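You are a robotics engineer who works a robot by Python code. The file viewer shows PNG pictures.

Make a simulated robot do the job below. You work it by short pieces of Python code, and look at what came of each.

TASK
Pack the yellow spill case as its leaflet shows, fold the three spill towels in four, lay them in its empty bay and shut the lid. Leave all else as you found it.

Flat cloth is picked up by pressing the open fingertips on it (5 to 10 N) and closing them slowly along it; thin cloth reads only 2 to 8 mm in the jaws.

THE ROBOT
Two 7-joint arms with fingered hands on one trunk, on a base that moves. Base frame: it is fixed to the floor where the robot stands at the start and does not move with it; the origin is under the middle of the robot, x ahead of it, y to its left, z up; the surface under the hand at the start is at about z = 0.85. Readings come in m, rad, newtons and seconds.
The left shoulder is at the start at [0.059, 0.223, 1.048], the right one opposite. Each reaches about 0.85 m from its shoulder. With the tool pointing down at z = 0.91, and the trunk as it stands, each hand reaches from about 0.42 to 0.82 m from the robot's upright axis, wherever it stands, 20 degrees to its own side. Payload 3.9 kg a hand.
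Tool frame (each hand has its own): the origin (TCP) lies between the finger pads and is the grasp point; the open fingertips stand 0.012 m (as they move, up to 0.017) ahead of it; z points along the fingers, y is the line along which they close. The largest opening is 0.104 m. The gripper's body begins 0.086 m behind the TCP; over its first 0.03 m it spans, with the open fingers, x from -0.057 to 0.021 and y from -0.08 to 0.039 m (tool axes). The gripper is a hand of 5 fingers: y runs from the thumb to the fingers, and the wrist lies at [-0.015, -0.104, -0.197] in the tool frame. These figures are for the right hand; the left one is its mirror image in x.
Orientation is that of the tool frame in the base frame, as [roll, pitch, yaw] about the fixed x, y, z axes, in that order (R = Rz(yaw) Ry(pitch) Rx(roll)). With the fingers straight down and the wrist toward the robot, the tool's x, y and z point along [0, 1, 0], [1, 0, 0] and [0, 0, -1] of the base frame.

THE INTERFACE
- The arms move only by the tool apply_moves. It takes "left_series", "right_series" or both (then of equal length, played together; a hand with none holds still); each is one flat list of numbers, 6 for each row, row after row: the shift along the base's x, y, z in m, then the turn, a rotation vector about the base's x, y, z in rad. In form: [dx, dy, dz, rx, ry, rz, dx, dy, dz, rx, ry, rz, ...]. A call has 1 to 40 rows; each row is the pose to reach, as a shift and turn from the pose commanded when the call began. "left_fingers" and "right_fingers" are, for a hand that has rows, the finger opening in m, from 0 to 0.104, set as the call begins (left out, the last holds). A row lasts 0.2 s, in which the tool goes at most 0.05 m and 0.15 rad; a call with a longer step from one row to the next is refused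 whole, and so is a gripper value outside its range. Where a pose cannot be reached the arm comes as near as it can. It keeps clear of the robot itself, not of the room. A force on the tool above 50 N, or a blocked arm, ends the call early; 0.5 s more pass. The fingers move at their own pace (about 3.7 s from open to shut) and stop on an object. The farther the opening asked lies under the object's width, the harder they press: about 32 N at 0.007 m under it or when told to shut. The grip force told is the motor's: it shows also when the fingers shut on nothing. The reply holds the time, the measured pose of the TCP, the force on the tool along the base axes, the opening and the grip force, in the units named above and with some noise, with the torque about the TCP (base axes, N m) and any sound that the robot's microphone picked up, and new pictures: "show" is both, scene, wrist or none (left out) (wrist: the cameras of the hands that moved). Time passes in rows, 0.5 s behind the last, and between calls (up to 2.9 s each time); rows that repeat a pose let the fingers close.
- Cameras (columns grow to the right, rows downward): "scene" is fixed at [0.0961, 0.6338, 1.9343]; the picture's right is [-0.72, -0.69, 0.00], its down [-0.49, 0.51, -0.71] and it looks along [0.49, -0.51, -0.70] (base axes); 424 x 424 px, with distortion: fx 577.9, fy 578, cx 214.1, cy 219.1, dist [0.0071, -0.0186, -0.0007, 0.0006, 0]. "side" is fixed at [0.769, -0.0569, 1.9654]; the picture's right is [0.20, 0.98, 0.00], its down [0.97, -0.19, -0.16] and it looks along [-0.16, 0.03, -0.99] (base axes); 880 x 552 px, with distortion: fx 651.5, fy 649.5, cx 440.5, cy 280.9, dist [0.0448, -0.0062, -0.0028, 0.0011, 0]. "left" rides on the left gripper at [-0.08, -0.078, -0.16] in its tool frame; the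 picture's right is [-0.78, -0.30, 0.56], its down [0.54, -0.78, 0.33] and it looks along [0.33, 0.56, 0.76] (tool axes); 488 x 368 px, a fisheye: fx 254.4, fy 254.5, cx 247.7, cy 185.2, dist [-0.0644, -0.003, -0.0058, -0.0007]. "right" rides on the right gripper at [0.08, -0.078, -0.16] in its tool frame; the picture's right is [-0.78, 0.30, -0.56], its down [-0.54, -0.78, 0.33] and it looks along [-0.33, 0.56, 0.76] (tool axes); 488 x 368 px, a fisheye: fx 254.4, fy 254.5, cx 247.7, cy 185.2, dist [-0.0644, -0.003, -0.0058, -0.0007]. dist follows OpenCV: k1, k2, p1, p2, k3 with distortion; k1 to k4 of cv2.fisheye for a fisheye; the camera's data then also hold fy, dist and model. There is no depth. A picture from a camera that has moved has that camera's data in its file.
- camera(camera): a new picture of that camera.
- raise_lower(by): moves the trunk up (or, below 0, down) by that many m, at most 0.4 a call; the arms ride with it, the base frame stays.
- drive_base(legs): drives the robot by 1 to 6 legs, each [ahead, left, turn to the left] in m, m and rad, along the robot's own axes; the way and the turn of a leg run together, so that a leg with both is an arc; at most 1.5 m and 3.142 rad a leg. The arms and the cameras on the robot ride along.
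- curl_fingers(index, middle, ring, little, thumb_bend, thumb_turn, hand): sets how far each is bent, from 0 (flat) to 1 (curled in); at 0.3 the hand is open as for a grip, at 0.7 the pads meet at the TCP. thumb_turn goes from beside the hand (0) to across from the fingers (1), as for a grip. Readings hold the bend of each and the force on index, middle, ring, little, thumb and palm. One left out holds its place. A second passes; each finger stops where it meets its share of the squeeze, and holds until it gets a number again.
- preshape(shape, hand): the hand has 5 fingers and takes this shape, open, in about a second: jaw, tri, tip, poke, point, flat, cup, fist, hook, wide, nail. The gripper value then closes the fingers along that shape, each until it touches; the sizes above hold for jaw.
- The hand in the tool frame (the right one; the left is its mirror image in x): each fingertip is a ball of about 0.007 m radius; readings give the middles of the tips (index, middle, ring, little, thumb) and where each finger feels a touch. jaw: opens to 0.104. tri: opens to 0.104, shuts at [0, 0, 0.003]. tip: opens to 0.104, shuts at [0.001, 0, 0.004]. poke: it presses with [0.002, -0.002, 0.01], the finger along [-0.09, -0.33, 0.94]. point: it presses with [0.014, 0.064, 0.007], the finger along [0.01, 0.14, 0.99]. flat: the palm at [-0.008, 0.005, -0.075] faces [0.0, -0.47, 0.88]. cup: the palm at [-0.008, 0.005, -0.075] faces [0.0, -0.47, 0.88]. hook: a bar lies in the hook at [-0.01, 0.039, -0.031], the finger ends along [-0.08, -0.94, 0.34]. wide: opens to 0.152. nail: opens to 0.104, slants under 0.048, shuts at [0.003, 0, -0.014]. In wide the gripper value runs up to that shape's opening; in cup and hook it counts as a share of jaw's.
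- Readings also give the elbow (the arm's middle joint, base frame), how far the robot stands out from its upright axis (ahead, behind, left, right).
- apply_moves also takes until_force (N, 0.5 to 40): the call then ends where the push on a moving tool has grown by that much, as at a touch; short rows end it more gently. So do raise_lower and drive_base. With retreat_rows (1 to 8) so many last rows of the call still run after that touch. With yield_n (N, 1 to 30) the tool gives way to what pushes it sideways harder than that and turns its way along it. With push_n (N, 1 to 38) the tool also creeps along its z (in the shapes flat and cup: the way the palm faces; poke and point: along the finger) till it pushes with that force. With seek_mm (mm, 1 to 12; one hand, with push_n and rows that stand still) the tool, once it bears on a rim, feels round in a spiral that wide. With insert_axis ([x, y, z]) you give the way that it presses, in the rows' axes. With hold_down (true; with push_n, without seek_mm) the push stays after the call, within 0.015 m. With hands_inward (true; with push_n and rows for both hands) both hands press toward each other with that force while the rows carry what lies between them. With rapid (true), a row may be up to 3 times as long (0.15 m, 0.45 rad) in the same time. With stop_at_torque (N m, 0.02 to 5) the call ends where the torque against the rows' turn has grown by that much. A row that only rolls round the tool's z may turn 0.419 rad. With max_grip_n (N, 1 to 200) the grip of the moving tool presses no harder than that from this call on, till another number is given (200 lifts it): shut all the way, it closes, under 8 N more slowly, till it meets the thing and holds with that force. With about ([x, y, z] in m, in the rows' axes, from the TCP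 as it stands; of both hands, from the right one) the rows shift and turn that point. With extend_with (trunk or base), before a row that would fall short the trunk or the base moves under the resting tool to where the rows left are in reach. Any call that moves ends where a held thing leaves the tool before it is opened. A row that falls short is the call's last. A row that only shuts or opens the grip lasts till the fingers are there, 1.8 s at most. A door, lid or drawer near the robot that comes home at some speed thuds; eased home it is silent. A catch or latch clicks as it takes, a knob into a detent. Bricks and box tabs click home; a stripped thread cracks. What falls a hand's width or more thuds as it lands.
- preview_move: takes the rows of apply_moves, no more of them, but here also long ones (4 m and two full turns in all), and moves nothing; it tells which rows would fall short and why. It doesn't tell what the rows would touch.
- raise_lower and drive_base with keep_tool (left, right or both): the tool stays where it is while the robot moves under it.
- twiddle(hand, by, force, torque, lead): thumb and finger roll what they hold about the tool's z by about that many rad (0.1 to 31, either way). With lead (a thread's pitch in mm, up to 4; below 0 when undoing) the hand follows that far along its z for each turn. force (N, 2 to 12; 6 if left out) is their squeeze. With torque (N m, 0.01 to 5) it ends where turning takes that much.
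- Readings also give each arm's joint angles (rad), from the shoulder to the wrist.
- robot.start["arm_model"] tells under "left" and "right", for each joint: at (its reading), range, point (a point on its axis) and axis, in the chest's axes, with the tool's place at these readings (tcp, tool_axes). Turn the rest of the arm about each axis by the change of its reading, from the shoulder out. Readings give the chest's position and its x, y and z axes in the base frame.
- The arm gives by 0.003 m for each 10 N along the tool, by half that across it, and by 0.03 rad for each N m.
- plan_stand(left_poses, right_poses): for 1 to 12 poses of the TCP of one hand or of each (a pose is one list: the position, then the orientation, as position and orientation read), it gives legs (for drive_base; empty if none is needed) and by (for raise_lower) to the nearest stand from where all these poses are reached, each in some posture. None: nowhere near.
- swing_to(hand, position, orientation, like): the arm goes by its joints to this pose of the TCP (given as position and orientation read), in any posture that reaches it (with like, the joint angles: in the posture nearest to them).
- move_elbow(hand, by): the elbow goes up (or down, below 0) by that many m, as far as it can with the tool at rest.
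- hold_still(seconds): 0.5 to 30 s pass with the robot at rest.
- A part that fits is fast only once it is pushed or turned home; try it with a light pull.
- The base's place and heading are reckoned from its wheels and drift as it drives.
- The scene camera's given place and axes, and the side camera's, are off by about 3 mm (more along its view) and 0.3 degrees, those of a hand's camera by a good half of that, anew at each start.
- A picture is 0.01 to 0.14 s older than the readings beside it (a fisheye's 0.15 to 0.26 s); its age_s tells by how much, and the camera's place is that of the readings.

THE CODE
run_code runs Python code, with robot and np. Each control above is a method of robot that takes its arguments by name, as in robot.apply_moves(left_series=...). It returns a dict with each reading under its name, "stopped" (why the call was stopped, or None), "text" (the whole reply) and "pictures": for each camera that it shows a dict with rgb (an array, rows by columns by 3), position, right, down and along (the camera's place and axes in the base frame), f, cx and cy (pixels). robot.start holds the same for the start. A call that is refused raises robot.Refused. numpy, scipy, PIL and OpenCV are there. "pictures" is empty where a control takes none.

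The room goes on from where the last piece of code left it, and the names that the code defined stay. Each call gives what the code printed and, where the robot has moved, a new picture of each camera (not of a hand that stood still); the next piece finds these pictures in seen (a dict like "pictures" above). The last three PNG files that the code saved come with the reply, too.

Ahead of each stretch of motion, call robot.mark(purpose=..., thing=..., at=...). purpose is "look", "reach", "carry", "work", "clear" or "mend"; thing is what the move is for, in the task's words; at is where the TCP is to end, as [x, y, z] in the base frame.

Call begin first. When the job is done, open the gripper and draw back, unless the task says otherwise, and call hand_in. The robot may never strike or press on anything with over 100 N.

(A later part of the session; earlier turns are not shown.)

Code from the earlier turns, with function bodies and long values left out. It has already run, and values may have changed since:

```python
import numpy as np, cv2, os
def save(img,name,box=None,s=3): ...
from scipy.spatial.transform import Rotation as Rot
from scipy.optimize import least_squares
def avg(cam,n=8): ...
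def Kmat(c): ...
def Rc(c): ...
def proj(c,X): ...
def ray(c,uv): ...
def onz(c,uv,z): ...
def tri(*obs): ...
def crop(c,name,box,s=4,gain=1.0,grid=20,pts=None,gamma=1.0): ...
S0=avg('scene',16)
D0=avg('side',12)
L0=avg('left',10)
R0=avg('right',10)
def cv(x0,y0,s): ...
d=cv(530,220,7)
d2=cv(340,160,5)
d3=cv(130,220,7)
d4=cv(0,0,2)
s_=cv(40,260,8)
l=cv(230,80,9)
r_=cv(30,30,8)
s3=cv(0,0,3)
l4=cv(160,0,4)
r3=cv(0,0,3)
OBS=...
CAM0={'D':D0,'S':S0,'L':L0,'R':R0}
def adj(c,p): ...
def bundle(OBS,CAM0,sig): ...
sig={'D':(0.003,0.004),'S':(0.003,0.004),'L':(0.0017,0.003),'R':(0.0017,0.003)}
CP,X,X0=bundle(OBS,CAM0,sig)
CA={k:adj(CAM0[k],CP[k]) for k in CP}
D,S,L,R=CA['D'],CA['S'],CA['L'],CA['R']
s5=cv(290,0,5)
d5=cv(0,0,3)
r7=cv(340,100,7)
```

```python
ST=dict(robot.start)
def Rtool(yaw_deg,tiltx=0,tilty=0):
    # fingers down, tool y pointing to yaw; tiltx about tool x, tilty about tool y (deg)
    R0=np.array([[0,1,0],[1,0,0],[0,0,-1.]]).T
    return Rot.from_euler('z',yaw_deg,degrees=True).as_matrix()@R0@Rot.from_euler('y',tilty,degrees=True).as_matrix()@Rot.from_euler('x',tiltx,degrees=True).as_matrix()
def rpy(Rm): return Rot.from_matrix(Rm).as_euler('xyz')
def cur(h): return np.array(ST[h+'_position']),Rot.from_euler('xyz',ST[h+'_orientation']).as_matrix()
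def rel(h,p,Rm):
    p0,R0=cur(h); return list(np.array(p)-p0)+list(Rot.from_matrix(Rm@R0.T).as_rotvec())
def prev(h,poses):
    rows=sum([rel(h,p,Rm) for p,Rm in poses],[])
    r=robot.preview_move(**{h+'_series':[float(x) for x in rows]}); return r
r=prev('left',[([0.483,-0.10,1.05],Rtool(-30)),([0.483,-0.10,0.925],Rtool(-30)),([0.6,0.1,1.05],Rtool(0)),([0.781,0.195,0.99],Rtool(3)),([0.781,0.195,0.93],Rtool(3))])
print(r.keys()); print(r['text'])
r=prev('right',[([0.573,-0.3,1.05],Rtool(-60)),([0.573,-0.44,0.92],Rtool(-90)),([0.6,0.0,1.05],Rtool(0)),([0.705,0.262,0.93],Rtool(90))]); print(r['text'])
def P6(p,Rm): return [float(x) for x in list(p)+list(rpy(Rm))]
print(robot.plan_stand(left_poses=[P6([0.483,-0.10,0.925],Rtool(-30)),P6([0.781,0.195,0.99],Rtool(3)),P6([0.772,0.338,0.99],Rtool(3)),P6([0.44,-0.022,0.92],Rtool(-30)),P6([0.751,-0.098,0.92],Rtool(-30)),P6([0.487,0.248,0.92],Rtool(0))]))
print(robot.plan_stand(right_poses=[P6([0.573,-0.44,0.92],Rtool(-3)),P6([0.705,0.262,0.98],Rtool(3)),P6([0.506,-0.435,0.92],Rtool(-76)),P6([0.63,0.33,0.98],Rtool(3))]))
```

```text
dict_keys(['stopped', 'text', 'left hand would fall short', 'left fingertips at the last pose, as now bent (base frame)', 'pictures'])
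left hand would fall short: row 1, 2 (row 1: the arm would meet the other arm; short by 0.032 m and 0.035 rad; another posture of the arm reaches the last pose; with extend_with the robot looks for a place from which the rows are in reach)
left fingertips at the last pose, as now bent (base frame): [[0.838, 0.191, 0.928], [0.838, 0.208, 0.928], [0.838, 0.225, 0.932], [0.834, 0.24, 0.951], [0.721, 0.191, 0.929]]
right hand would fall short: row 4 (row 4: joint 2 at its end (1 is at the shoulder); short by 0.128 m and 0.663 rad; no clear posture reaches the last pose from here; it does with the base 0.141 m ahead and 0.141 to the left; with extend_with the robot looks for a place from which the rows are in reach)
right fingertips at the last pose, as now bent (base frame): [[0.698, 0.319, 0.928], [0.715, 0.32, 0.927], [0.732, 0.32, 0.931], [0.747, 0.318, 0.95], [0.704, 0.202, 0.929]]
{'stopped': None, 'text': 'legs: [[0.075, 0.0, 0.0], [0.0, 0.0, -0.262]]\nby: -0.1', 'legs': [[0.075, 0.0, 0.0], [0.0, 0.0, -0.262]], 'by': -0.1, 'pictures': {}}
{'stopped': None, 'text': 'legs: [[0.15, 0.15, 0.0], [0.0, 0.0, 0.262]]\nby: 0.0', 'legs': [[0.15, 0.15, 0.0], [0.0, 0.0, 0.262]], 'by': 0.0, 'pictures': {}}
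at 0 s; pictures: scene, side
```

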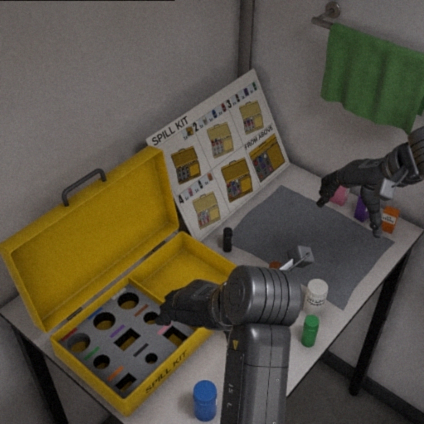

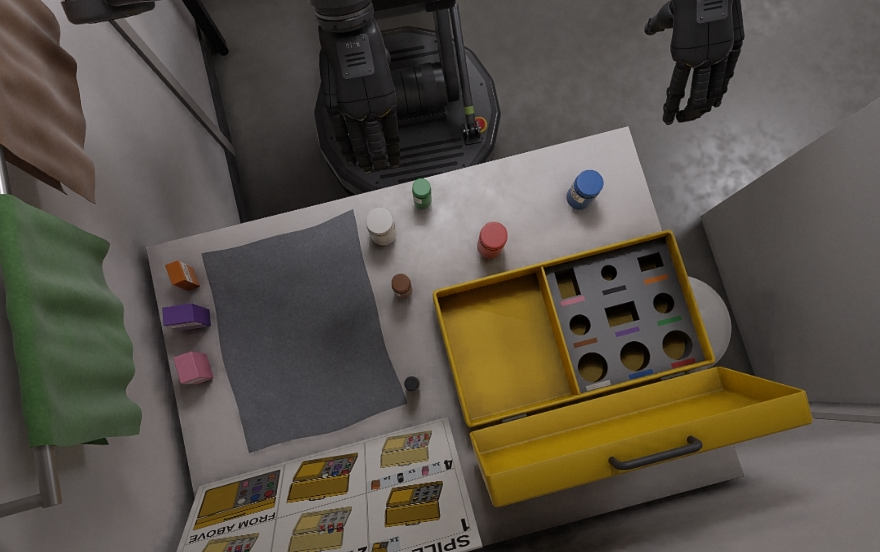

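```python
AM=robot.start['arm_model']
def chest(st=None):
    st=st or ST
    return np.array(st['chest position']),np.array(st['chest axes']).T
def fk(h,q,ch=None):
    m=AM[h]; cp,cR=ch or chest()
    Rr=np.eye(3); t=np.zeros(3); pts=[];axs=[]
    for i in range(7):
        a=np.array(m['axis'][i]); a=a/np.linalg.norm(a); p=np.array(m['point'][i])
        pts.append(Rr@p+t); axs.append(Rr@a)
        Ri=Rot.from_rotvec(a*(q[i]-m['at'][i])).as_matrix()
        t=Rr@(p-Ri@p)+t; Rr=Rr@Ri
    tcp=Rr@np.array(m['tcp'])+t; Rt=Rr@np.array(m['tool_axes']).T
    return cp+cR@tcp,cR@Rt,cp+np.array(pts)@cR.T,np.array(axs)@cR.T
def ik(h,p,Rm,q0=None,ch=None,it=80):
    q=np.array(q0 if q0 is not None else ST[h+'_joint angles'],float); rg=np.array(AM[h]['range'])
    for k in range(it):
        t,Rt,pts,axs=fk(h,q,ch)
        e=np.r_[np.array(p)-t,0.3*Rot.from_matrix(Rm@Rt.T).as_rotvec()]
        if np.linalg.norm(e)<2e-4: break
        J=np.r_[np.cross(axs,t-pts).T,0.3*axs.T]
        W=np.ones(7)
        for _ in range(3):
            Jw=J*W; dq=W*(Jw.T@np.linalg.solve(Jw@Jw.T+1e-4*np.eye(6),e))
            hit=((q+dq>rg[:,1]-0.03)&(dq>0))|((q+dq<rg[:,0]+0.03)&(dq<0))
            if not (hit&(W>0.1)).any(): break
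            W[hit]=0.05
        dq*=min(1,0.25/np.abs(dq).max()); q=np.clip(q+dq,rg[:,0]+0.02,rg[:,1]-0.02)
    return q,np.linalg.norm(e),pts
for h in('left','right'):
    t,Rt,pts,axs=fk(h,ST[h+'_joint angles']); print(h,t,pts[[1,3,5]],Rt.T@(pts[5]-t),Rt.T@axs[6],np.linalg.norm(pts[1]-pts[3]),np.linalg.norm(pts[3]-pts[5]))
def chbase(x,y,deg,dz=0):
    cp,cR=chest(robot.start); Rz=Rot.from_euler('z',deg,degrees=True).as_matrix()
    return Rz@cp+np.array([x,y,dz]),Rz@cR
def test(h,L_,ch=None):
    q=None
    for n,p,Rm in L_:
        q,e,pts=ik(h,p,Rm,q,ch); print(f'{n:10s} err {e:.3f} q',q.round(2),'elbow',pts[3].round(2),'wrist',pts[5].round(2),'d',np.linalg.norm(pts[5]-pts[1]).round(3))
LL=[('white',[0.483,-0.10,0.925],Rtool(-30)),('pw',[0.781,0.195,0.97],Rtool(3)),('blue',[0.487,0.248,0.925],Rtool(3)),('pb',[0.777,0.267,0.97],Rtool(3)),('red',[0.542,0.077,0.925],Rtool(-10)),('pr',[0.772,0.338,0.97],Rtool(3)),('brown',[0.59,-0.085,0.925],Rtool(-30)),('green',[0.44,-0.022,0.925],Rtool(-30)),('black',[0.751,-0.098,0.92],Rtool(-30))]
test('left',LL)
print()
RL=[('purple',[0.573,-0.44,0.92],Rtool(-3,0,25)),('purple',[0.573,-0.44,0.92],Rtool(-3,0,-25)),('pp',[0.705,0.262,0.96],Rtool(3)),('pink',[0.658,-0.44,0.92],Rtool(-82)),('pink',[0.658,-0.44,0.92],Rtool(8)),('ppi',[0.64,0.186,0.96],Rtool(3)),('ppi',[0.64,0.186,0.96],Rtool(93)),('orange',[0.506,-0.435,0.92],Rtool(-76)),('po',[0.63,0.33,0.96],Rtool(3)),('orange',[0.506,-0.435,0.92],Rtool(14)),('po',[0.63,0.33,0.96],Rtool(93))]
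for b in((0,0,0),(0.1,0.1,15),(0.12,0.05,20)):
    print(b);test('right',RL,chbase(*b))
```

```text
left [0.4411 0.2846 1.209 ] [[0.0589 0.223  1.0476]
 [0.184  0.4766 1.2142]
 [0.3374 0.2995 1.4066]] [ 0.0149 -0.1044 -0.1973] [ 0.0001 -0.6019 -0.7986] 0.328155536538843 0.3030978043855896
right [ 0.4306 -0.0676  1.2129] [[ 0.059  -0.2231  1.0476]
 [ 0.2431 -0.3476  1.2891]
 [ 0.3263 -0.0825  1.4103]] [-0.0149 -0.1044 -0.1973] [0.     0.6018 0.7986] 0.3282178626889976 0.3031057018469228
white      err 0.000 q [ 2.16  0.17 -1.79  1.75  1.35 -1.05  1.19] elbow [0.36 0.26 1.18] wrist [ 0.4  -0.03  1.12] d 0.434
pw         err 0.000 q [ 1.97  0.11 -1.79  0.31  1.66 -1.1   0.27] elbow [0.38 0.24 1.12] wrist [0.68 0.2  1.17] d 0.629
blue       err 0.000 q [ 2.29  1.09 -1.95  2.16  1.25 -1.24  1.18] elbow [0.21 0.5  1.13] wrist [0.38 0.26 1.12] d 0.333
pb         err 0.000 q [ 1.97  0.26 -1.78  0.37  1.69 -1.09  0.17] elbow [0.37 0.29 1.12] wrist [0.67 0.28 1.17] d 0.627
red        err 0.000 q [ 2.23  0.56 -1.94  1.87  1.32 -1.09  1.24] elbow [0.32 0.38 1.18] wrist [0.44 0.11 1.12] d 0.406
pr         err 0.001 q [ 1.95  0.26 -1.79  0.13  1.82 -1.1  -0.09] elbow [0.37 0.29 1.11] wrist [0.67 0.35 1.17] d 0.631
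brown      err 0.000 q [ 2.14  0.12 -1.92  1.36  1.57 -0.88  0.81] elbow [0.36 0.24 1.17] wrist [ 0.51 -0.02  1.12] d 0.515
green      err 0.000 q [ 2.37  0.38 -1.97  2.07  1.37 -0.92  1.31] elbow [0.32 0.33 1.22] wrist [0.36 0.04 1.12] d 0.356
black      err 0.028 q [ 1.85 -0.29 -1.57  0.23  1.61 -0.97  0.  ] elbow [0.37 0.11 1.08] wrist [ 0.64 -0.02  1.11] d 0.63

(0, 0, 0)
purple     err 0.000 q [ 2.01  1.31 -1.77  1.39  1.95 -0.94  0.18] elbow [ 0.16 -0.53  1.07] wrist [ 0.46 -0.53  1.09] d 0.511
purple     err 0.000 q [ 2.18  1.12 -1.96  1.72  1.04 -1.26  0.6 ] elbow [ 0.21 -0.51  1.11] wrist [ 0.47 -0.36  1.11] d 0.441
pp         err 0.136 q [ 1.9  -0.38 -1.46  0.37  1.07 -1.15  0.93] elbow [ 0.35 -0.08  1.11] wrist [0.58 0.11 1.14] d 0.627
pink       err 0.000 q [ 1.96  0.62 -1.79  0.89  1.12 -1.67  1.65] elbow [ 0.33 -0.4   1.1 ] wrist [ 0.63 -0.34  1.12] d 0.585
pink       err 0.000 q [ 1.92  0.98 -1.64  1.09  1.64 -1.04 -0.03] elbow [ 0.26 -0.48  1.08] wrist [ 0.56 -0.47  1.12] d 0.56
ppi        err 0.017 q [ 1.97 -0.38 -1.57  0.56  1.24 -1.29  0.96] elbow [ 0.35 -0.08  1.11] wrist [0.54 0.15 1.16] d 0.617
ppi        err 0.042 q [ 1.92 -0.38 -1.56  0.15  2.21 -1.33 -1.08] elbow [ 0.35 -0.08  1.1 ] wrist [0.62 0.05 1.15] d 0.631
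orange     err 0.163 q [ 1.91  0.27 -2.44  0.05  1.84 -1.72  1.01] elbow [ 0.38 -0.3   1.09] wrist [ 0.66 -0.38  1.14] d 0.631
po         err 0.180 q [ 2.01 -0.38 -1.76  0.53  1.36 -1.18  1.16] elbow [ 0.35 -0.08  1.11] wrist [0.55 0.14 1.15] d 0.619
orange     err 0.000 q [ 2.    1.44 -1.64  1.75  1.59 -1.11  0.07] elbow [ 0.12 -0.55  1.06] wrist [ 0.41 -0.47  1.12] d 0.436
po         err 0.134 q [ 1.91 -0.38 -1.57  0.31  2.16 -1.07 -0.87] elbow [ 0.35 -0.08  1.1 ] wrist [0.59 0.1  1.14] d 0.629
(0.1, 0.1, 15)
purple     err 0.000 q [ 2.68  2.01 -1.82  1.44  1.62 -1.56 -0.05] elbow [ 0.23 -0.41  0.95] wrist [ 0.46 -0.53  1.09] d 0.5
purple     err 0.000 q [ 2.44  2.   -1.81  2.    0.94 -1.5   0.06] elbow [ 0.21 -0.42  0.97] wrist [ 0.47 -0.36  1.11] d 0.374
pp         err 0.000 q [ 1.99  0.17 -1.59  1.29  1.17 -1.5   1.34] elbow [ 0.53 -0.05  1.13] wrist [0.6  0.24 1.16] d 0.528
pink       err 0.000 q [ 2.35  1.5  -2.01  1.53  0.95 -1.8   1.59] elbow [ 0.34 -0.4   1.07] wrist [ 0.63 -0.34  1.12] d 0.483
pink       err 0.000 q [ 2.48  1.75 -1.92  1.4   1.53 -1.3  -0.23] elbow [ 0.28 -0.42  1.02] wrist [ 0.56 -0.47  1.12] d 0.508
ppi        err 0.000 q [ 2.33  0.37 -1.95  1.76  1.42 -1.32  1.6 ] elbow [ 0.5  -0.13  1.21] wrist [0.54 0.17 1.16] d 0.432
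ppi        err 0.000 q [ 2.01  0.58 -1.63  1.47  2.09 -1.1  -0.52] elbow [ 0.52 -0.19  1.12] wrist [0.66 0.08 1.16] d 0.494
orange     err 0.000 q [ 1.81  1.98 -1.37  2.09  1.01 -1.84  1.53] elbow [ 0.19 -0.43  1.04] wrist [ 0.47 -0.34  1.12] d 0.353
po         err 0.000 q [ 1.88 -0.03 -1.39  1.3   1.   -1.73  1.44] elbow [0.52 0.01 1.09] wrist [0.53 0.31 1.16] d 0.527
orange     err 0.000 q [ 1.96  2.17 -1.42  1.78  1.75 -1.32 -0.37] elbow [ 0.13 -0.42  1.01] wrist [ 0.41 -0.47  1.12] d 0.427
po         err 0.000 q [ 1.89  0.16 -1.45  1.12  1.89 -1.17 -0.41] elbow [ 0.53 -0.05  1.1 ] wrist [0.65 0.23 1.16] d 0.556
(0.12, 0.05, 20)
purple     err 0.000 q [ 2.79  2.21 -1.68  1.69  1.48 -1.75  0.07] elbow [ 0.26 -0.43  0.89] wrist [ 0.46 -0.53  1.09] d 0.448
purple     err 0.000 q [ 2.54  2.16 -1.76  2.21  0.89 -1.69  0.07] elbow [ 0.24 -0.44  0.93] wrist [ 0.47 -0.36  1.11] d 0.321
pp         err 0.000 q [ 2.04  0.14 -1.66  1.28  1.22 -1.51  1.44] elbow [ 0.56 -0.06  1.14] wrist [0.6  0.24 1.16] d 0.529
pink       err 0.000 q [ 2.34  1.66 -1.9   1.76  0.9  -1.98  1.66] elbow [ 0.36 -0.45  1.04] wrist [ 0.63 -0.34  1.12] d 0.432
pink       err 0.000 q [ 2.41  1.95 -1.74  1.66  1.42 -1.41 -0.09] elbow [ 0.29 -0.46  0.98] wrist [ 0.56 -0.47  1.12] d 0.455
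ppi        err 0.000 q [ 2.26  0.35 -1.85  1.77  1.38 -1.46  1.69] elbow [ 0.54 -0.13  1.2 ] wrist [0.54 0.17 1.16] d 0.431
ppi        err 0.000 q [ 1.99  0.59 -1.6   1.55  1.98 -1.08 -0.35] elbow [ 0.57 -0.2   1.12] wrist [0.66 0.08 1.16] d 0.478
orange     err 0.000 q [ 1.72  2.15 -1.29  2.28  1.1  -1.88  1.66] elbow [ 0.2  -0.46  1.06] wrist [ 0.47 -0.34  1.12] d 0.3
po         err 0.000 q [ 1.88 -0.08 -1.4   1.23  0.99 -1.76  1.49] elbow [0.54 0.01 1.1 ] wrist [0.53 0.31 1.16] d 0.538
orange     err 0.000 q [ 2.15  2.35 -1.4   1.99  1.66 -1.48 -0.26] elbow [ 0.15 -0.44  0.96] wrist [ 0.41 -0.47  1.12] d 0.377
po         err 0.000 q [ 1.95  0.16 -1.55  1.14  1.92 -1.08 -0.32] elbow [ 0.56 -0.06  1.11] wrist [0.65 0.23 1.16] d 0.552
at 0 s; pictures: none, as the robot has not moved
```

```python
import itertools,time
QN={'left':[2.2,0.6,-1.8,1.6,1.4,-1.2,0.8],'right':[2.2,0.8,-1.8,1.6,1.4,-1.2,0.8]}
def score(h,p,Rm,ch):
    q,e,pts=ik(h,p,Rm,QN[h],ch); rg=np.array(AM[h]['range'])
    m=np.minimum(q-rg[:,0],rg[:,1]-q)
    return e,m.min(),int(m.argmin()),pts,q
CY=3.7
LL=[('white',[0.483,-0.10,0.925],Rtool(-35)),('pw',[0.781,0.195,0.98],Rtool(CY)),('blue',[0.487,0.248,0.925],Rtool(0)),('pb',[0.777,0.267,0.98],Rtool(CY)),('red',[0.542,0.077,0.925],Rtool(-15)),('pr',[0.772,0.338,0.98],Rtool(CY)),('green',[0.44,-0.022,0.925],Rtool(-40)),('pg',[0.701,0.334,0.97],Rtool(CY))]
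RL=[('brown',[0.59,-0.085,0.925],Rtool(20)),('pbr',[0.709,0.19,0.97],Rtool(30)),('purple',[0.573,-0.44,0.92],Rtool(-93)),('pp',[0.705,0.262,0.96],Rtool(93.7)),('pink',[0.658,-0.44,0.92],Rtool(-82)),('ppi',[0.64,0.186,0.96],Rtool(93.7)),('black',[0.751,-0.098,0.92],Rtool(20)),('pk',[0.634,0.258,0.96],Rtool(45)),('orange',[0.506,-0.435,0.92],Rtool(-76)),('po',[0.63,0.33,0.96],Rtool(CY))]
out=[]
for b in itertools.product((0.05,0.08,0.11),(0.04,0.08,0.12,0.16),(0,6,12,18)):
    ch=chbase(*b); worst=[]
    for h,L_ in (('left',LL),('right',RL)):
        for n,p,Rm in L_:
            e,m,j,pts,q=score(h,p,Rm,ch); worst.append((m-10*max(0,e-3e-4),n,j))
    worst.sort(); out.append((round(worst[0][0],2),b,[(round(a,2),n,j) for a,n,j in worst[:4]]))
out.sort(reverse=True)
for o in out[:14]: print(o)
```

```text
(np.float64(0.13), (0.08, 0.12, 6), [(np.float64(0.13), 'white', 1), (np.float64(0.13), 'orange', 5), (np.float64(0.15), 'purple', 5), (np.float64(0.2), 'blue', 3)])
(np.float64(0.08), (0.11, 0.16, 0), [(np.float64(0.08), 'blue', 3), (np.float64(0.1), 'white', 1), (np.float64(0.23), 'po', 1), (np.float64(0.24), 'purple', 5)])
(np.float64(0.08), (0.11, 0.12, 6), [(np.float64(0.08), 'orange', 5), (np.float64(0.09), 'purple', 5), (np.float64(0.1), 'blue', 3), (np.float64(0.12), 'white', 1)])
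(np.float64(0.08), (0.08, 0.16, 0), [(np.float64(0.08), 'pp', 1), (np.float64(0.12), 'white', 1), (np.float64(0.17), 'blue', 3), (np.float64(0.21), 'po', 1)])
(np.float64(0.06), (0.11, 0.04, 18), [(np.float64(0.06), 'purple', 5), (np.float64(0.07), 'pink', 5), (np.float64(0.14), 'brown', 3), (np.float64(0.15), 'orange', 5)])
(np.float64(0.05), (0.11, 0.08, 18), [(np.float64(0.05), 'white', 1), (np.float64(0.09), 'purple', 5), (np.float64(0.11), 'pink', 5), (np.float64(0.12), 'orange', 5)])
(np.float64(0.03), (0.11, 0.12, 12), [(np.float64(0.03), 'white', 1), (np.float64(0.06), 'purple', 5), (np.float64(0.17), 'orange', 5), (np.float64(0.18), 'blue', 3)])
(np.float64(0.03), (0.11, 0.08, 6), [(np.float64(0.03), 'purple', 5), (np.float64(0.06), 'orange', 5), (np.float64(0.06), 'blue', 3), (np.float64(0.09), 'po', 1)])
(np.float64(0.03), (0.08, 0.12, 12), [(np.float64(0.03), 'white', 1), (np.float64(0.07), 'purple', 5), (np.float64(0.13), 'orange', 5), (np.float64(0.22), 'pw', 1)])
(np.float64(0.03), (0.08, 0.08, 12), [(np.float64(0.03), 'purple', 2), (np.float64(0.05), 'orange', 5), (np.float64(0.15), 'white', 1), (np.float64(0.22), 'po', 1)])
(np.float64(0.02), (0.11, 0.12, 0), [(np.float64(0.02), 'blue', 3), (np.float64(0.09), 'po', 1), (np.float64(0.15), 'pp', 1), (np.float64(0.17), 'purple', 5)])
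(np.float64(0.02), (0.11, 0.08, 12), [(np.float64(0.02), 'purple', 5), (np.float64(0.07), 'orange', 5), (np.float64(0.15), 'blue', 3), (np.float64(0.15), 'white', 1)])
(np.float64(0.02), (0.11, 0.04, 12), [(np.float64(0.02), 'orange', 5), (np.float64(0.02), 'purple', 5), (np.float64(0.09), 'po', 1), (np.float64(0.13), 'blue', 3)])
(np.float64(0.02), (0.08, 0.08, 18), [(np.float64(0.02), 'pw', 1), (np.float64(0.05), 'white', 1), (np.float64(0.06), 'purple', 5), (np.float64(0.13), 'orange', 5)])
at 0 s; pictures: none, as the robot has not moved
```

```python
from scipy.ndimage import map_coordinates, gaussian_filter1d
def getimg(c): return c['f32'] if 'f32' in c else c['rgb'].astype(np.float32)
def edge_search(c,Xs,Ts,w=3.0,pol=None,Ns=None):
    img=getimg(c); uv=proj(c,Xs); t=proj(c,Xs+1e-4*Ts)-uv; t/=np.linalg.norm(t,axis=1)[:,None]+1e-12
    n=np.stack([t[:,1],-t[:,0]],1)
    if Ns is not None:
        o=proj(c,Xs+1e-4*Ns)-uv; n*=np.sign((n*o).sum(1))[:,None]
    ss=np.arange(-w-1,w+1.01,0.1)
    prof=0
    for dt in(-0.7,0,0.7):
        pp=uv[:,None]+ss[None,:,None]*n[:,None]+dt*t[:,None]
        prof=prof+np.stack([map_coordinates(img[...,k],[pp[...,1],pp[...,0]],order=1,mode='nearest') for k in range(3)],-1)/3
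    g=gaussian_filter1d(prof,6,axis=1,order=1)*10
    mag=np.linalg.norm(g,axis=2) if pol is None else g@np.array(pol,float)
    mag=mag[:,10:-10]; k=mag.argmax(1); m=mag.max(1)
    ok=(k>0)&(k<mag.shape[1]-1)&(uv[:,0]>3)&(uv[:,1]>3)&(uv[:,0]<img.shape[1]-4)&(uv[:,1]<img.shape[0]-4)
    return uv+ss[10:-10][k][:,None]*n,n,np.where(ok,m,0)
def circ(x,y,z,r,n=36):
    a=np.linspace(0,2*np.pi,n,endpoint=False); N=np.stack([np.cos(a),np.sin(a),0*a],1)
    return np.array([x,y,z])+r*N,np.stack([-np.sin(a),np.cos(a),0*a],1),N
def rect(x,y,z,a,b,yaw,n=7,fr=0.75):
    ex=np.array([np.cos(yaw),np.sin(yaw),0]);ey=np.array([-np.sin(yaw),np.cos(yaw),0]);c=np.array([x,y,z]);Xs=[];Ts=[];Ns=[]
    for N,T,h,l_ in((ex,ey,a,b),(ey,-ex,b,a),(-ex,-ey,a,b),(-ey,ex,b,a)):
        for s in np.linspace(-fr,fr,n): Xs.append(c+N*h/2+T*s*l_/2);Ts.append(T);Ns.append(N)
    return np.array(Xs),np.array(Ts),np.array(Ns)
def fit_edges(model,p0,cams,w=2.5,pol=None,thr=6,prior=None,its=3):
    p=np.array(p0,float)
    for it in range(its):
        Xs,Ts,Ns=model(p); E=[edge_search(c,Xs,Ts,w if it<its-1 else min(w,1.5),pol,Ns) for c in cams]
        def f(q):
            Xq=model(q)[0]; r=[(((proj(c,Xq)-e)*n).sum(1))[m>thr] for c,(e,n,m) in zip(cams,E)]
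            if prior is not None: r.append(0.3*(q-np.array(p0))/np.array(prior))
            return np.concatenate(r)
        s=least_squares(f,p,loss='cauchy',f_scale=0.4,x_scale=0.001); p=s.x
    return p,float(np.median(np.abs(s.fun))),len(s.fun)
ZF=0.894
POC={}
for n,k,r0 in(('white','pw',.024),('blue','pb',.024),('red','pr',.024),('brown','pbr',.017),('green','pg',.017),('black','pk',.013)):
    p,e,m=fit_edges(lambda q:circ(q[0],q[1],ZF,q[2]),[X[k][0],X[k][1],r0],[D],pol=[0.2,0.3,0.6]); POC[n]=p; print(n,p,round(e,2),m)
for n,p0 in(('purple',[0.7054,0.262,0.032,0.05,0.065]),('pink',[0.638,0.186,0.046,0.032,0.065]),('orange',[0.629,0.329,0.0245,0.039,0.065])):
    p,e,m=fit_edges(lambda q:rect(q[0],q[1],ZF,*q[2:]),p0,[D],pol=[0.2,0.3,0.6]); POC[n]=p; print(n,p,round(e,2),m)
IT={}
for n,r0 in(('white',.021),('blue',.021),('red',.021),('brown',.0145),('green',.0145),('black',.011)):
    z=X[n][2]
    p,e,m=fit_edges(lambda q:circ(q[0],q[1],z,q[2]),[X[n][0],X[n][1],r0],[D],thr=3); IT[n]=np.r_[p[:2],z,p[2]]; print(n,IT[n],round(e,2),m)
for n,z,p0 in(('orange',0.928,[0.5042,-0.4375,0.0353,0.0217,0.237]),('purple',0.931,[0.5734,-0.4408,0.0297,0.047,-0.05]),('pink',0.923,[0.658,-0.4424,0.043,0.029,0.135])):
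    p,e,m=fit_edges(lambda q:rect(q[0],q[1],z,*q[2:]),p0,[D],thr=2,w=1.5); IT[n]=np.r_[p[:2],z,p[2:]]; print(n,IT[n],round(e,2),m)
for z in(0.1,0.2): print('base',[onz(D,d4(*p),z) for p in((1000,240),(630,230),(700,385),(940,325))])
print('leg FR',onz(S,s3(1060,1185),0),'leg FL',onz(R,r3(168,698),0),onz(L,l4(860,1128),0))
def pocket_model(skip=()):
    Xs=[];Ts=[];Ns=[]
    for n,p in POC.items():
        if n in skip: continue
        a=circ(p[0],p[1],ZF,p[2],28) if len(p)==3 else rect(p[0],p[1],ZF,*p[2:])
        Xs.append(a[0]);Ts.append(a[1]);Ns.append(a[2])
    return np.concatenate(Xs),np.concatenate(Ts),np.concatenate(Ns)
```

```text
white [0.7815 0.1951 0.0242] 0.08 36
blue [0.7769 0.2666 0.0242] 0.05 36
red [0.7723 0.3383 0.0242] 0.09 36
brown [0.7099 0.1906 0.0172] 0.09 36
green [0.7009 0.3336 0.0172] 0.01 36
black [0.6338 0.2576 0.0131] 0.02 36
purple [0.7054 0.2621 0.0325 0.0505 0.0581] 0.07 28
pink [0.6385 0.186  0.0467 0.0326 0.0607] 0.05 28
orange [0.6293 0.3291 0.0245 0.0385 0.0561] 0.01 28
white [ 0.4839 -0.1003  0.9384  0.0212] 0.11 36
blue [0.4865 0.2498 0.9366 0.0215] 0.13 33
red [0.5422 0.0777 0.9372 0.0216] 0.15 34
brown [ 0.5928 -0.0848  0.9347  0.0163] 0.2 36
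green [ 0.4389 -0.0224  0.9322  0.0146] 0.14 33
black [ 0.7519 -0.0978  0.9262  0.0119] 0.12 36
orange [ 0.5039 -0.4369  0.928   0.0345  0.0238  0.195 ] 0.07 28
purple [ 0.5739 -0.441   0.931   0.031   0.0476 -0.0415] 0.11 26
pink [ 0.6572 -0.4416  0.923   0.0425  0.0287  0.1512] 0.09 28
base [array([0.0143, 0.2772, 0.1   ]), array([-0.1073, -0.2671,  0.1   ]), array([ 0.151 , -0.2055,  0.1   ]), array([0.1278, 0.1621, 0.1   ])]
base [array([0.0547, 0.2593, 0.2   ]), array([-0.0603, -0.2559,  0.2   ]), array([ 0.1841, -0.1975,  0.2   ]), array([0.1621, 0.1503, 0.2   ])]
leg FR [ 0.4546 -0.4759 -0.    ] leg FL [0.402  0.3368 0.    ] [0.3927 0.3273 0.    ]
at 0 s; pictures: none, as the robot has not moved
```

```python
from scipy.spatial.transform import Slerp
LOG=[]
# world <-> reckoned frame (odometry correction): p_reck = Rz(th) p_world + t
COR=np.zeros(3)
def w2r(p,Rm=None):
    Rz=Rot.from_euler('z',COR[2]).as_matrix(); q=Rz@np.array(p,float)+np.r_[COR[:2],0]
    return q if Rm is None else (q,Rz@Rm)
def r2w(p,Rm=None):
    Rz=Rot.from_euler('z',COR[2]).as_matrix(); q=Rz.T@(np.array(p,float)-np.r_[COR[:2],0])
    return q if Rm is None else (q,Rz.T@Rm)
def now(h): return r2w(*cur(h))
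def upd(r):
    for k,v in r.items():
        if k not in('pictures','text'): ST[k]=v
    ST['text']=r['text']; LOG.append(r['text']); return r
def brief(hs=('left','right')):
    if isinstance(hs,str): hs=[hs]
    print('t',ST['t'],'stopped:',ST['stopped'])
    for h in hs:
        p,Rm=now(h)
        print(' ',h,p,'yaw',np.degrees(np.arctan2(Rm[1,1],Rm[0,1])).round(1),'z',Rm[:,2].round(3),'F',ST[h+'_ft_force'],'w',ST[h+'_gripper_width'],'g',ST[h+'_grasp_force'],'ff',ST[h+'_finger forces'],'\n    q',np.round(ST[h+'_joint angles'],2),'elb',ST[h+'_elbow'])
    for ln in ST['text'].split('\n'):
        k=ln.split(':')[0]
        if not(k.startswith('left_') or k.startswith('right_') or k in('t','trunk travel left (down, up)','robot x, y, heading','stands out','chest position','chest axes')): print('  *',ln)
def dense(start,wps,rb=0.04):
    Pn=[np.array(start[0],float)]+[np.array(w[0],float) for w in wps]; Rs=[start[1]]
    for w in wps: Rs.append(w[1] if len(w)>1 and w[1] is not None else Rs[-1])
    sl=Slerp(np.arange(len(Rs)),Rot.from_matrix(Rs)); n=len(Pn)-1
    def lin(u):
        i=min(int(u),n-1); return Pn[i]+(u-i)*(Pn[i+1]-Pn[i])
    U=np.linspace(0,n,100*n+1); Ps=np.array([lin(u) for u in U]); Q=sl(U).as_quat()
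    for i in range(1,n):
        r_i=wps[i-1][2] if len(wps[i-1])>2 else rb
        la=np.linalg.norm(Pn[i]-Pn[i-1]); lb=np.linalg.norm(Pn[i+1]-Pn[i])
        if r_i<=0 or la<1e-5 or lb<1e-5: continue
        fa=min(0.5,r_i/la); fb=min(0.5,r_i/lb); idx=np.where((U>=i-fa)&(U<=i+fb))[0]
        if len(idx)<3: continue
        A,B=Ps[idx[0]].copy(),Ps[idx[-1]].copy(); t=np.linspace(0,1,len(idx))[:,None]
        Ps[idx]=(1-t)**2*A+2*t*(1-t)*Pn[i]+t**2*B
        Ri=Rot.from_matrix(Rs[i]); va=(Rot.from_quat(Q[idx[0]])*Ri.inv()).as_rotvec(); vb=(Rot.from_quat(Q[idx[-1]])*Ri.inv()).as_rotvec()
        Q[idx]=(Rot.from_rotvec((1-t)**2*va+t**2*vb)*Ri).as_quat()
    return Ps,Rot.from_quat(Q)
def cost(Ps,Q,v,w):
    ds=np.maximum(np.linalg.norm(np.diff(Ps,axis=0),axis=1)/v,(Q[1:]*Q[:-1].inv()).magnitude()/w)
    return np.r_[0,np.cumsum(ds+1e-9)]
def ease(N,a=2.0):
    t=np.linspace(0,N,N*20+1); a=min(a,N/2); vel=np.minimum(1,np.minimum(t,N-t)/a) if a>0 else np.ones_like(t); s=np.cumsum(vel); s=(s-s[0])/(s[-1]-s[0]); return s[20::20]
def plan(paths,v=0.04,w=0.125,rb=0.04,a=2.0,N=None):
    Dn={h:dense(now(h),wp,rb) for h,wp in paths.items()}; C={h:cost(*Dn[h],v,w) for h in Dn}
    T=max(c[-1] for c in C.values()); N=N or max(1,int(np.ceil(T+min(a,T))))
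    out={}
    for h in Dn:
        Ps,Q=Dn[h]; s=ease(N,a)*C[h][-1]; s=np.clip(s,0,C[h][-1])
        out[h]=list(zip(np.stack([np.interp(s,C[h],Ps[:,k]) for k in range(3)],1),Slerp(C[h],Q)(s).as_matrix()))
    return out
def series(h,poses): return [float(x) for p,Rm in poses for x in rel(h,*w2r(p,Rm))]
def run(pl,fingers=None,hold=0,**kw):
    args={}
    for h,poses in pl.items():
        args[h+'_series']=series(h,list(poses)+[poses[-1]]*hold)
        if fingers and h in fingers: args[h+'_fingers']=float(fingers[h])
    return upd(robot.apply_moves(**args,**kw))
def check(pl,quiet=False):
    r=robot.preview_move(**{h+'_series':series(h,p) for h,p in pl.items()})
    bad=[ln for ln in r['text'].split('\n') if 'fingertips at' not in ln]
    if not quiet: print('preview',len(next(iter(pl.values()))),'rows:',bad)
    return not any('would fall short' in k and r[k] and not str(r[k]).lower().startswith(('no','none')) for k in r)
def go(paths,fingers=None,v=0.04,w=0.125,rb=0.04,a=2.0,hold=0,N=None,pre=True,**kw):
    pl=plan(paths,v,w,rb,a,N)
    if pre and not check(pl,True):
        check(pl); raise RuntimeError('would fall short')
    return run(pl,fingers,hold,**kw)
def mark(pu,th,at): robot.mark(purpose=pu,thing=th,at=[float(x) for x in w2r(at)])
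def tcp_for(c,Rm,off=(-0.0025,0,0),h='right'):
    o=np.array(off,float)*(np.array([1,1,1]) if h=='right' else np.array([-1,1,1])); return np.array(c,float)-Rm@o
Rw=Rtool(5)
tgt=tcp_for([0.4839,-0.1003,0.985],Rw)
pl=plan({'right':[(tgt+[0,0,0.04],Rw),(tgt,Rw)]})
print(check(pl))
print(robot.preview_move(right_series=series('right',pl['right'])).keys())
```

```text
preview 8 rows: ['every row is in reach']
True
dict_keys(['stopped', 'text', 'every row is in reach', 'right fingertips at the last pose, as now bent (base frame)', 'pictures'])
at 0 s; pictures: scene, side
```

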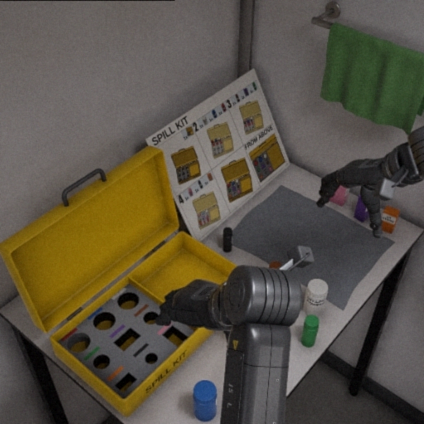

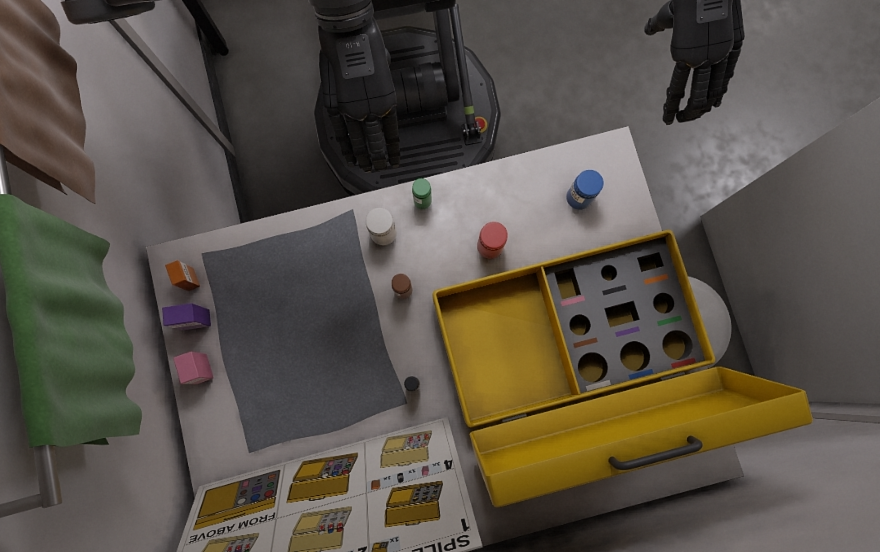

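```python
def check(pl,quiet=False):
    r=robot.preview_move(**{h+'_series':series(h,p) for h,p in pl.items()})
    bad=[ln for ln in r['text'].split('\n') if 'fingertips at' not in ln]
    if not quiet: print('preview',len(next(iter(pl.values()))),'rows:',bad)
    return 'would fall short' not in r['text']
mark('reach','white bottle',tgt)
go({'right':[(tgt+[0,0,0.04],Rw),(tgt,Rw)]},{'right':0.066})
brief('right')
R1=avg('right',6); ST1=dict(ST)
crop(R1,'a.png',(0,0,488,368),3,1.2,pts=proj(R1,np.concatenate([circ(*IT[n][:4],16)[0] for n in('white','green','brown','red','black')])))
S1=avg('scene',8)
crop(S1,'b.png',(280,140,424,360),6,1.5,10)
```

```text
t 3.0 stopped: None
  right [ 0.4825 -0.099   0.9863] yaw 4.9 z [ 0.001  0.002 -1.   ] F [0.1, 0.0, 0.2] w 0.0655 g 0.1 ff [0.1, 0.1, 0.0, 0.0, 0.0, 0.1] 
    q [ 2.3   0.68 -1.75  2.05  1.41 -1.34  1.33] elb [0.287, -0.414, 1.186]
  * right joints allow a turn about the tool's z of: [2.443, -3.665]
at 3 s; pictures: scene, right, side, a.png, b.png
```

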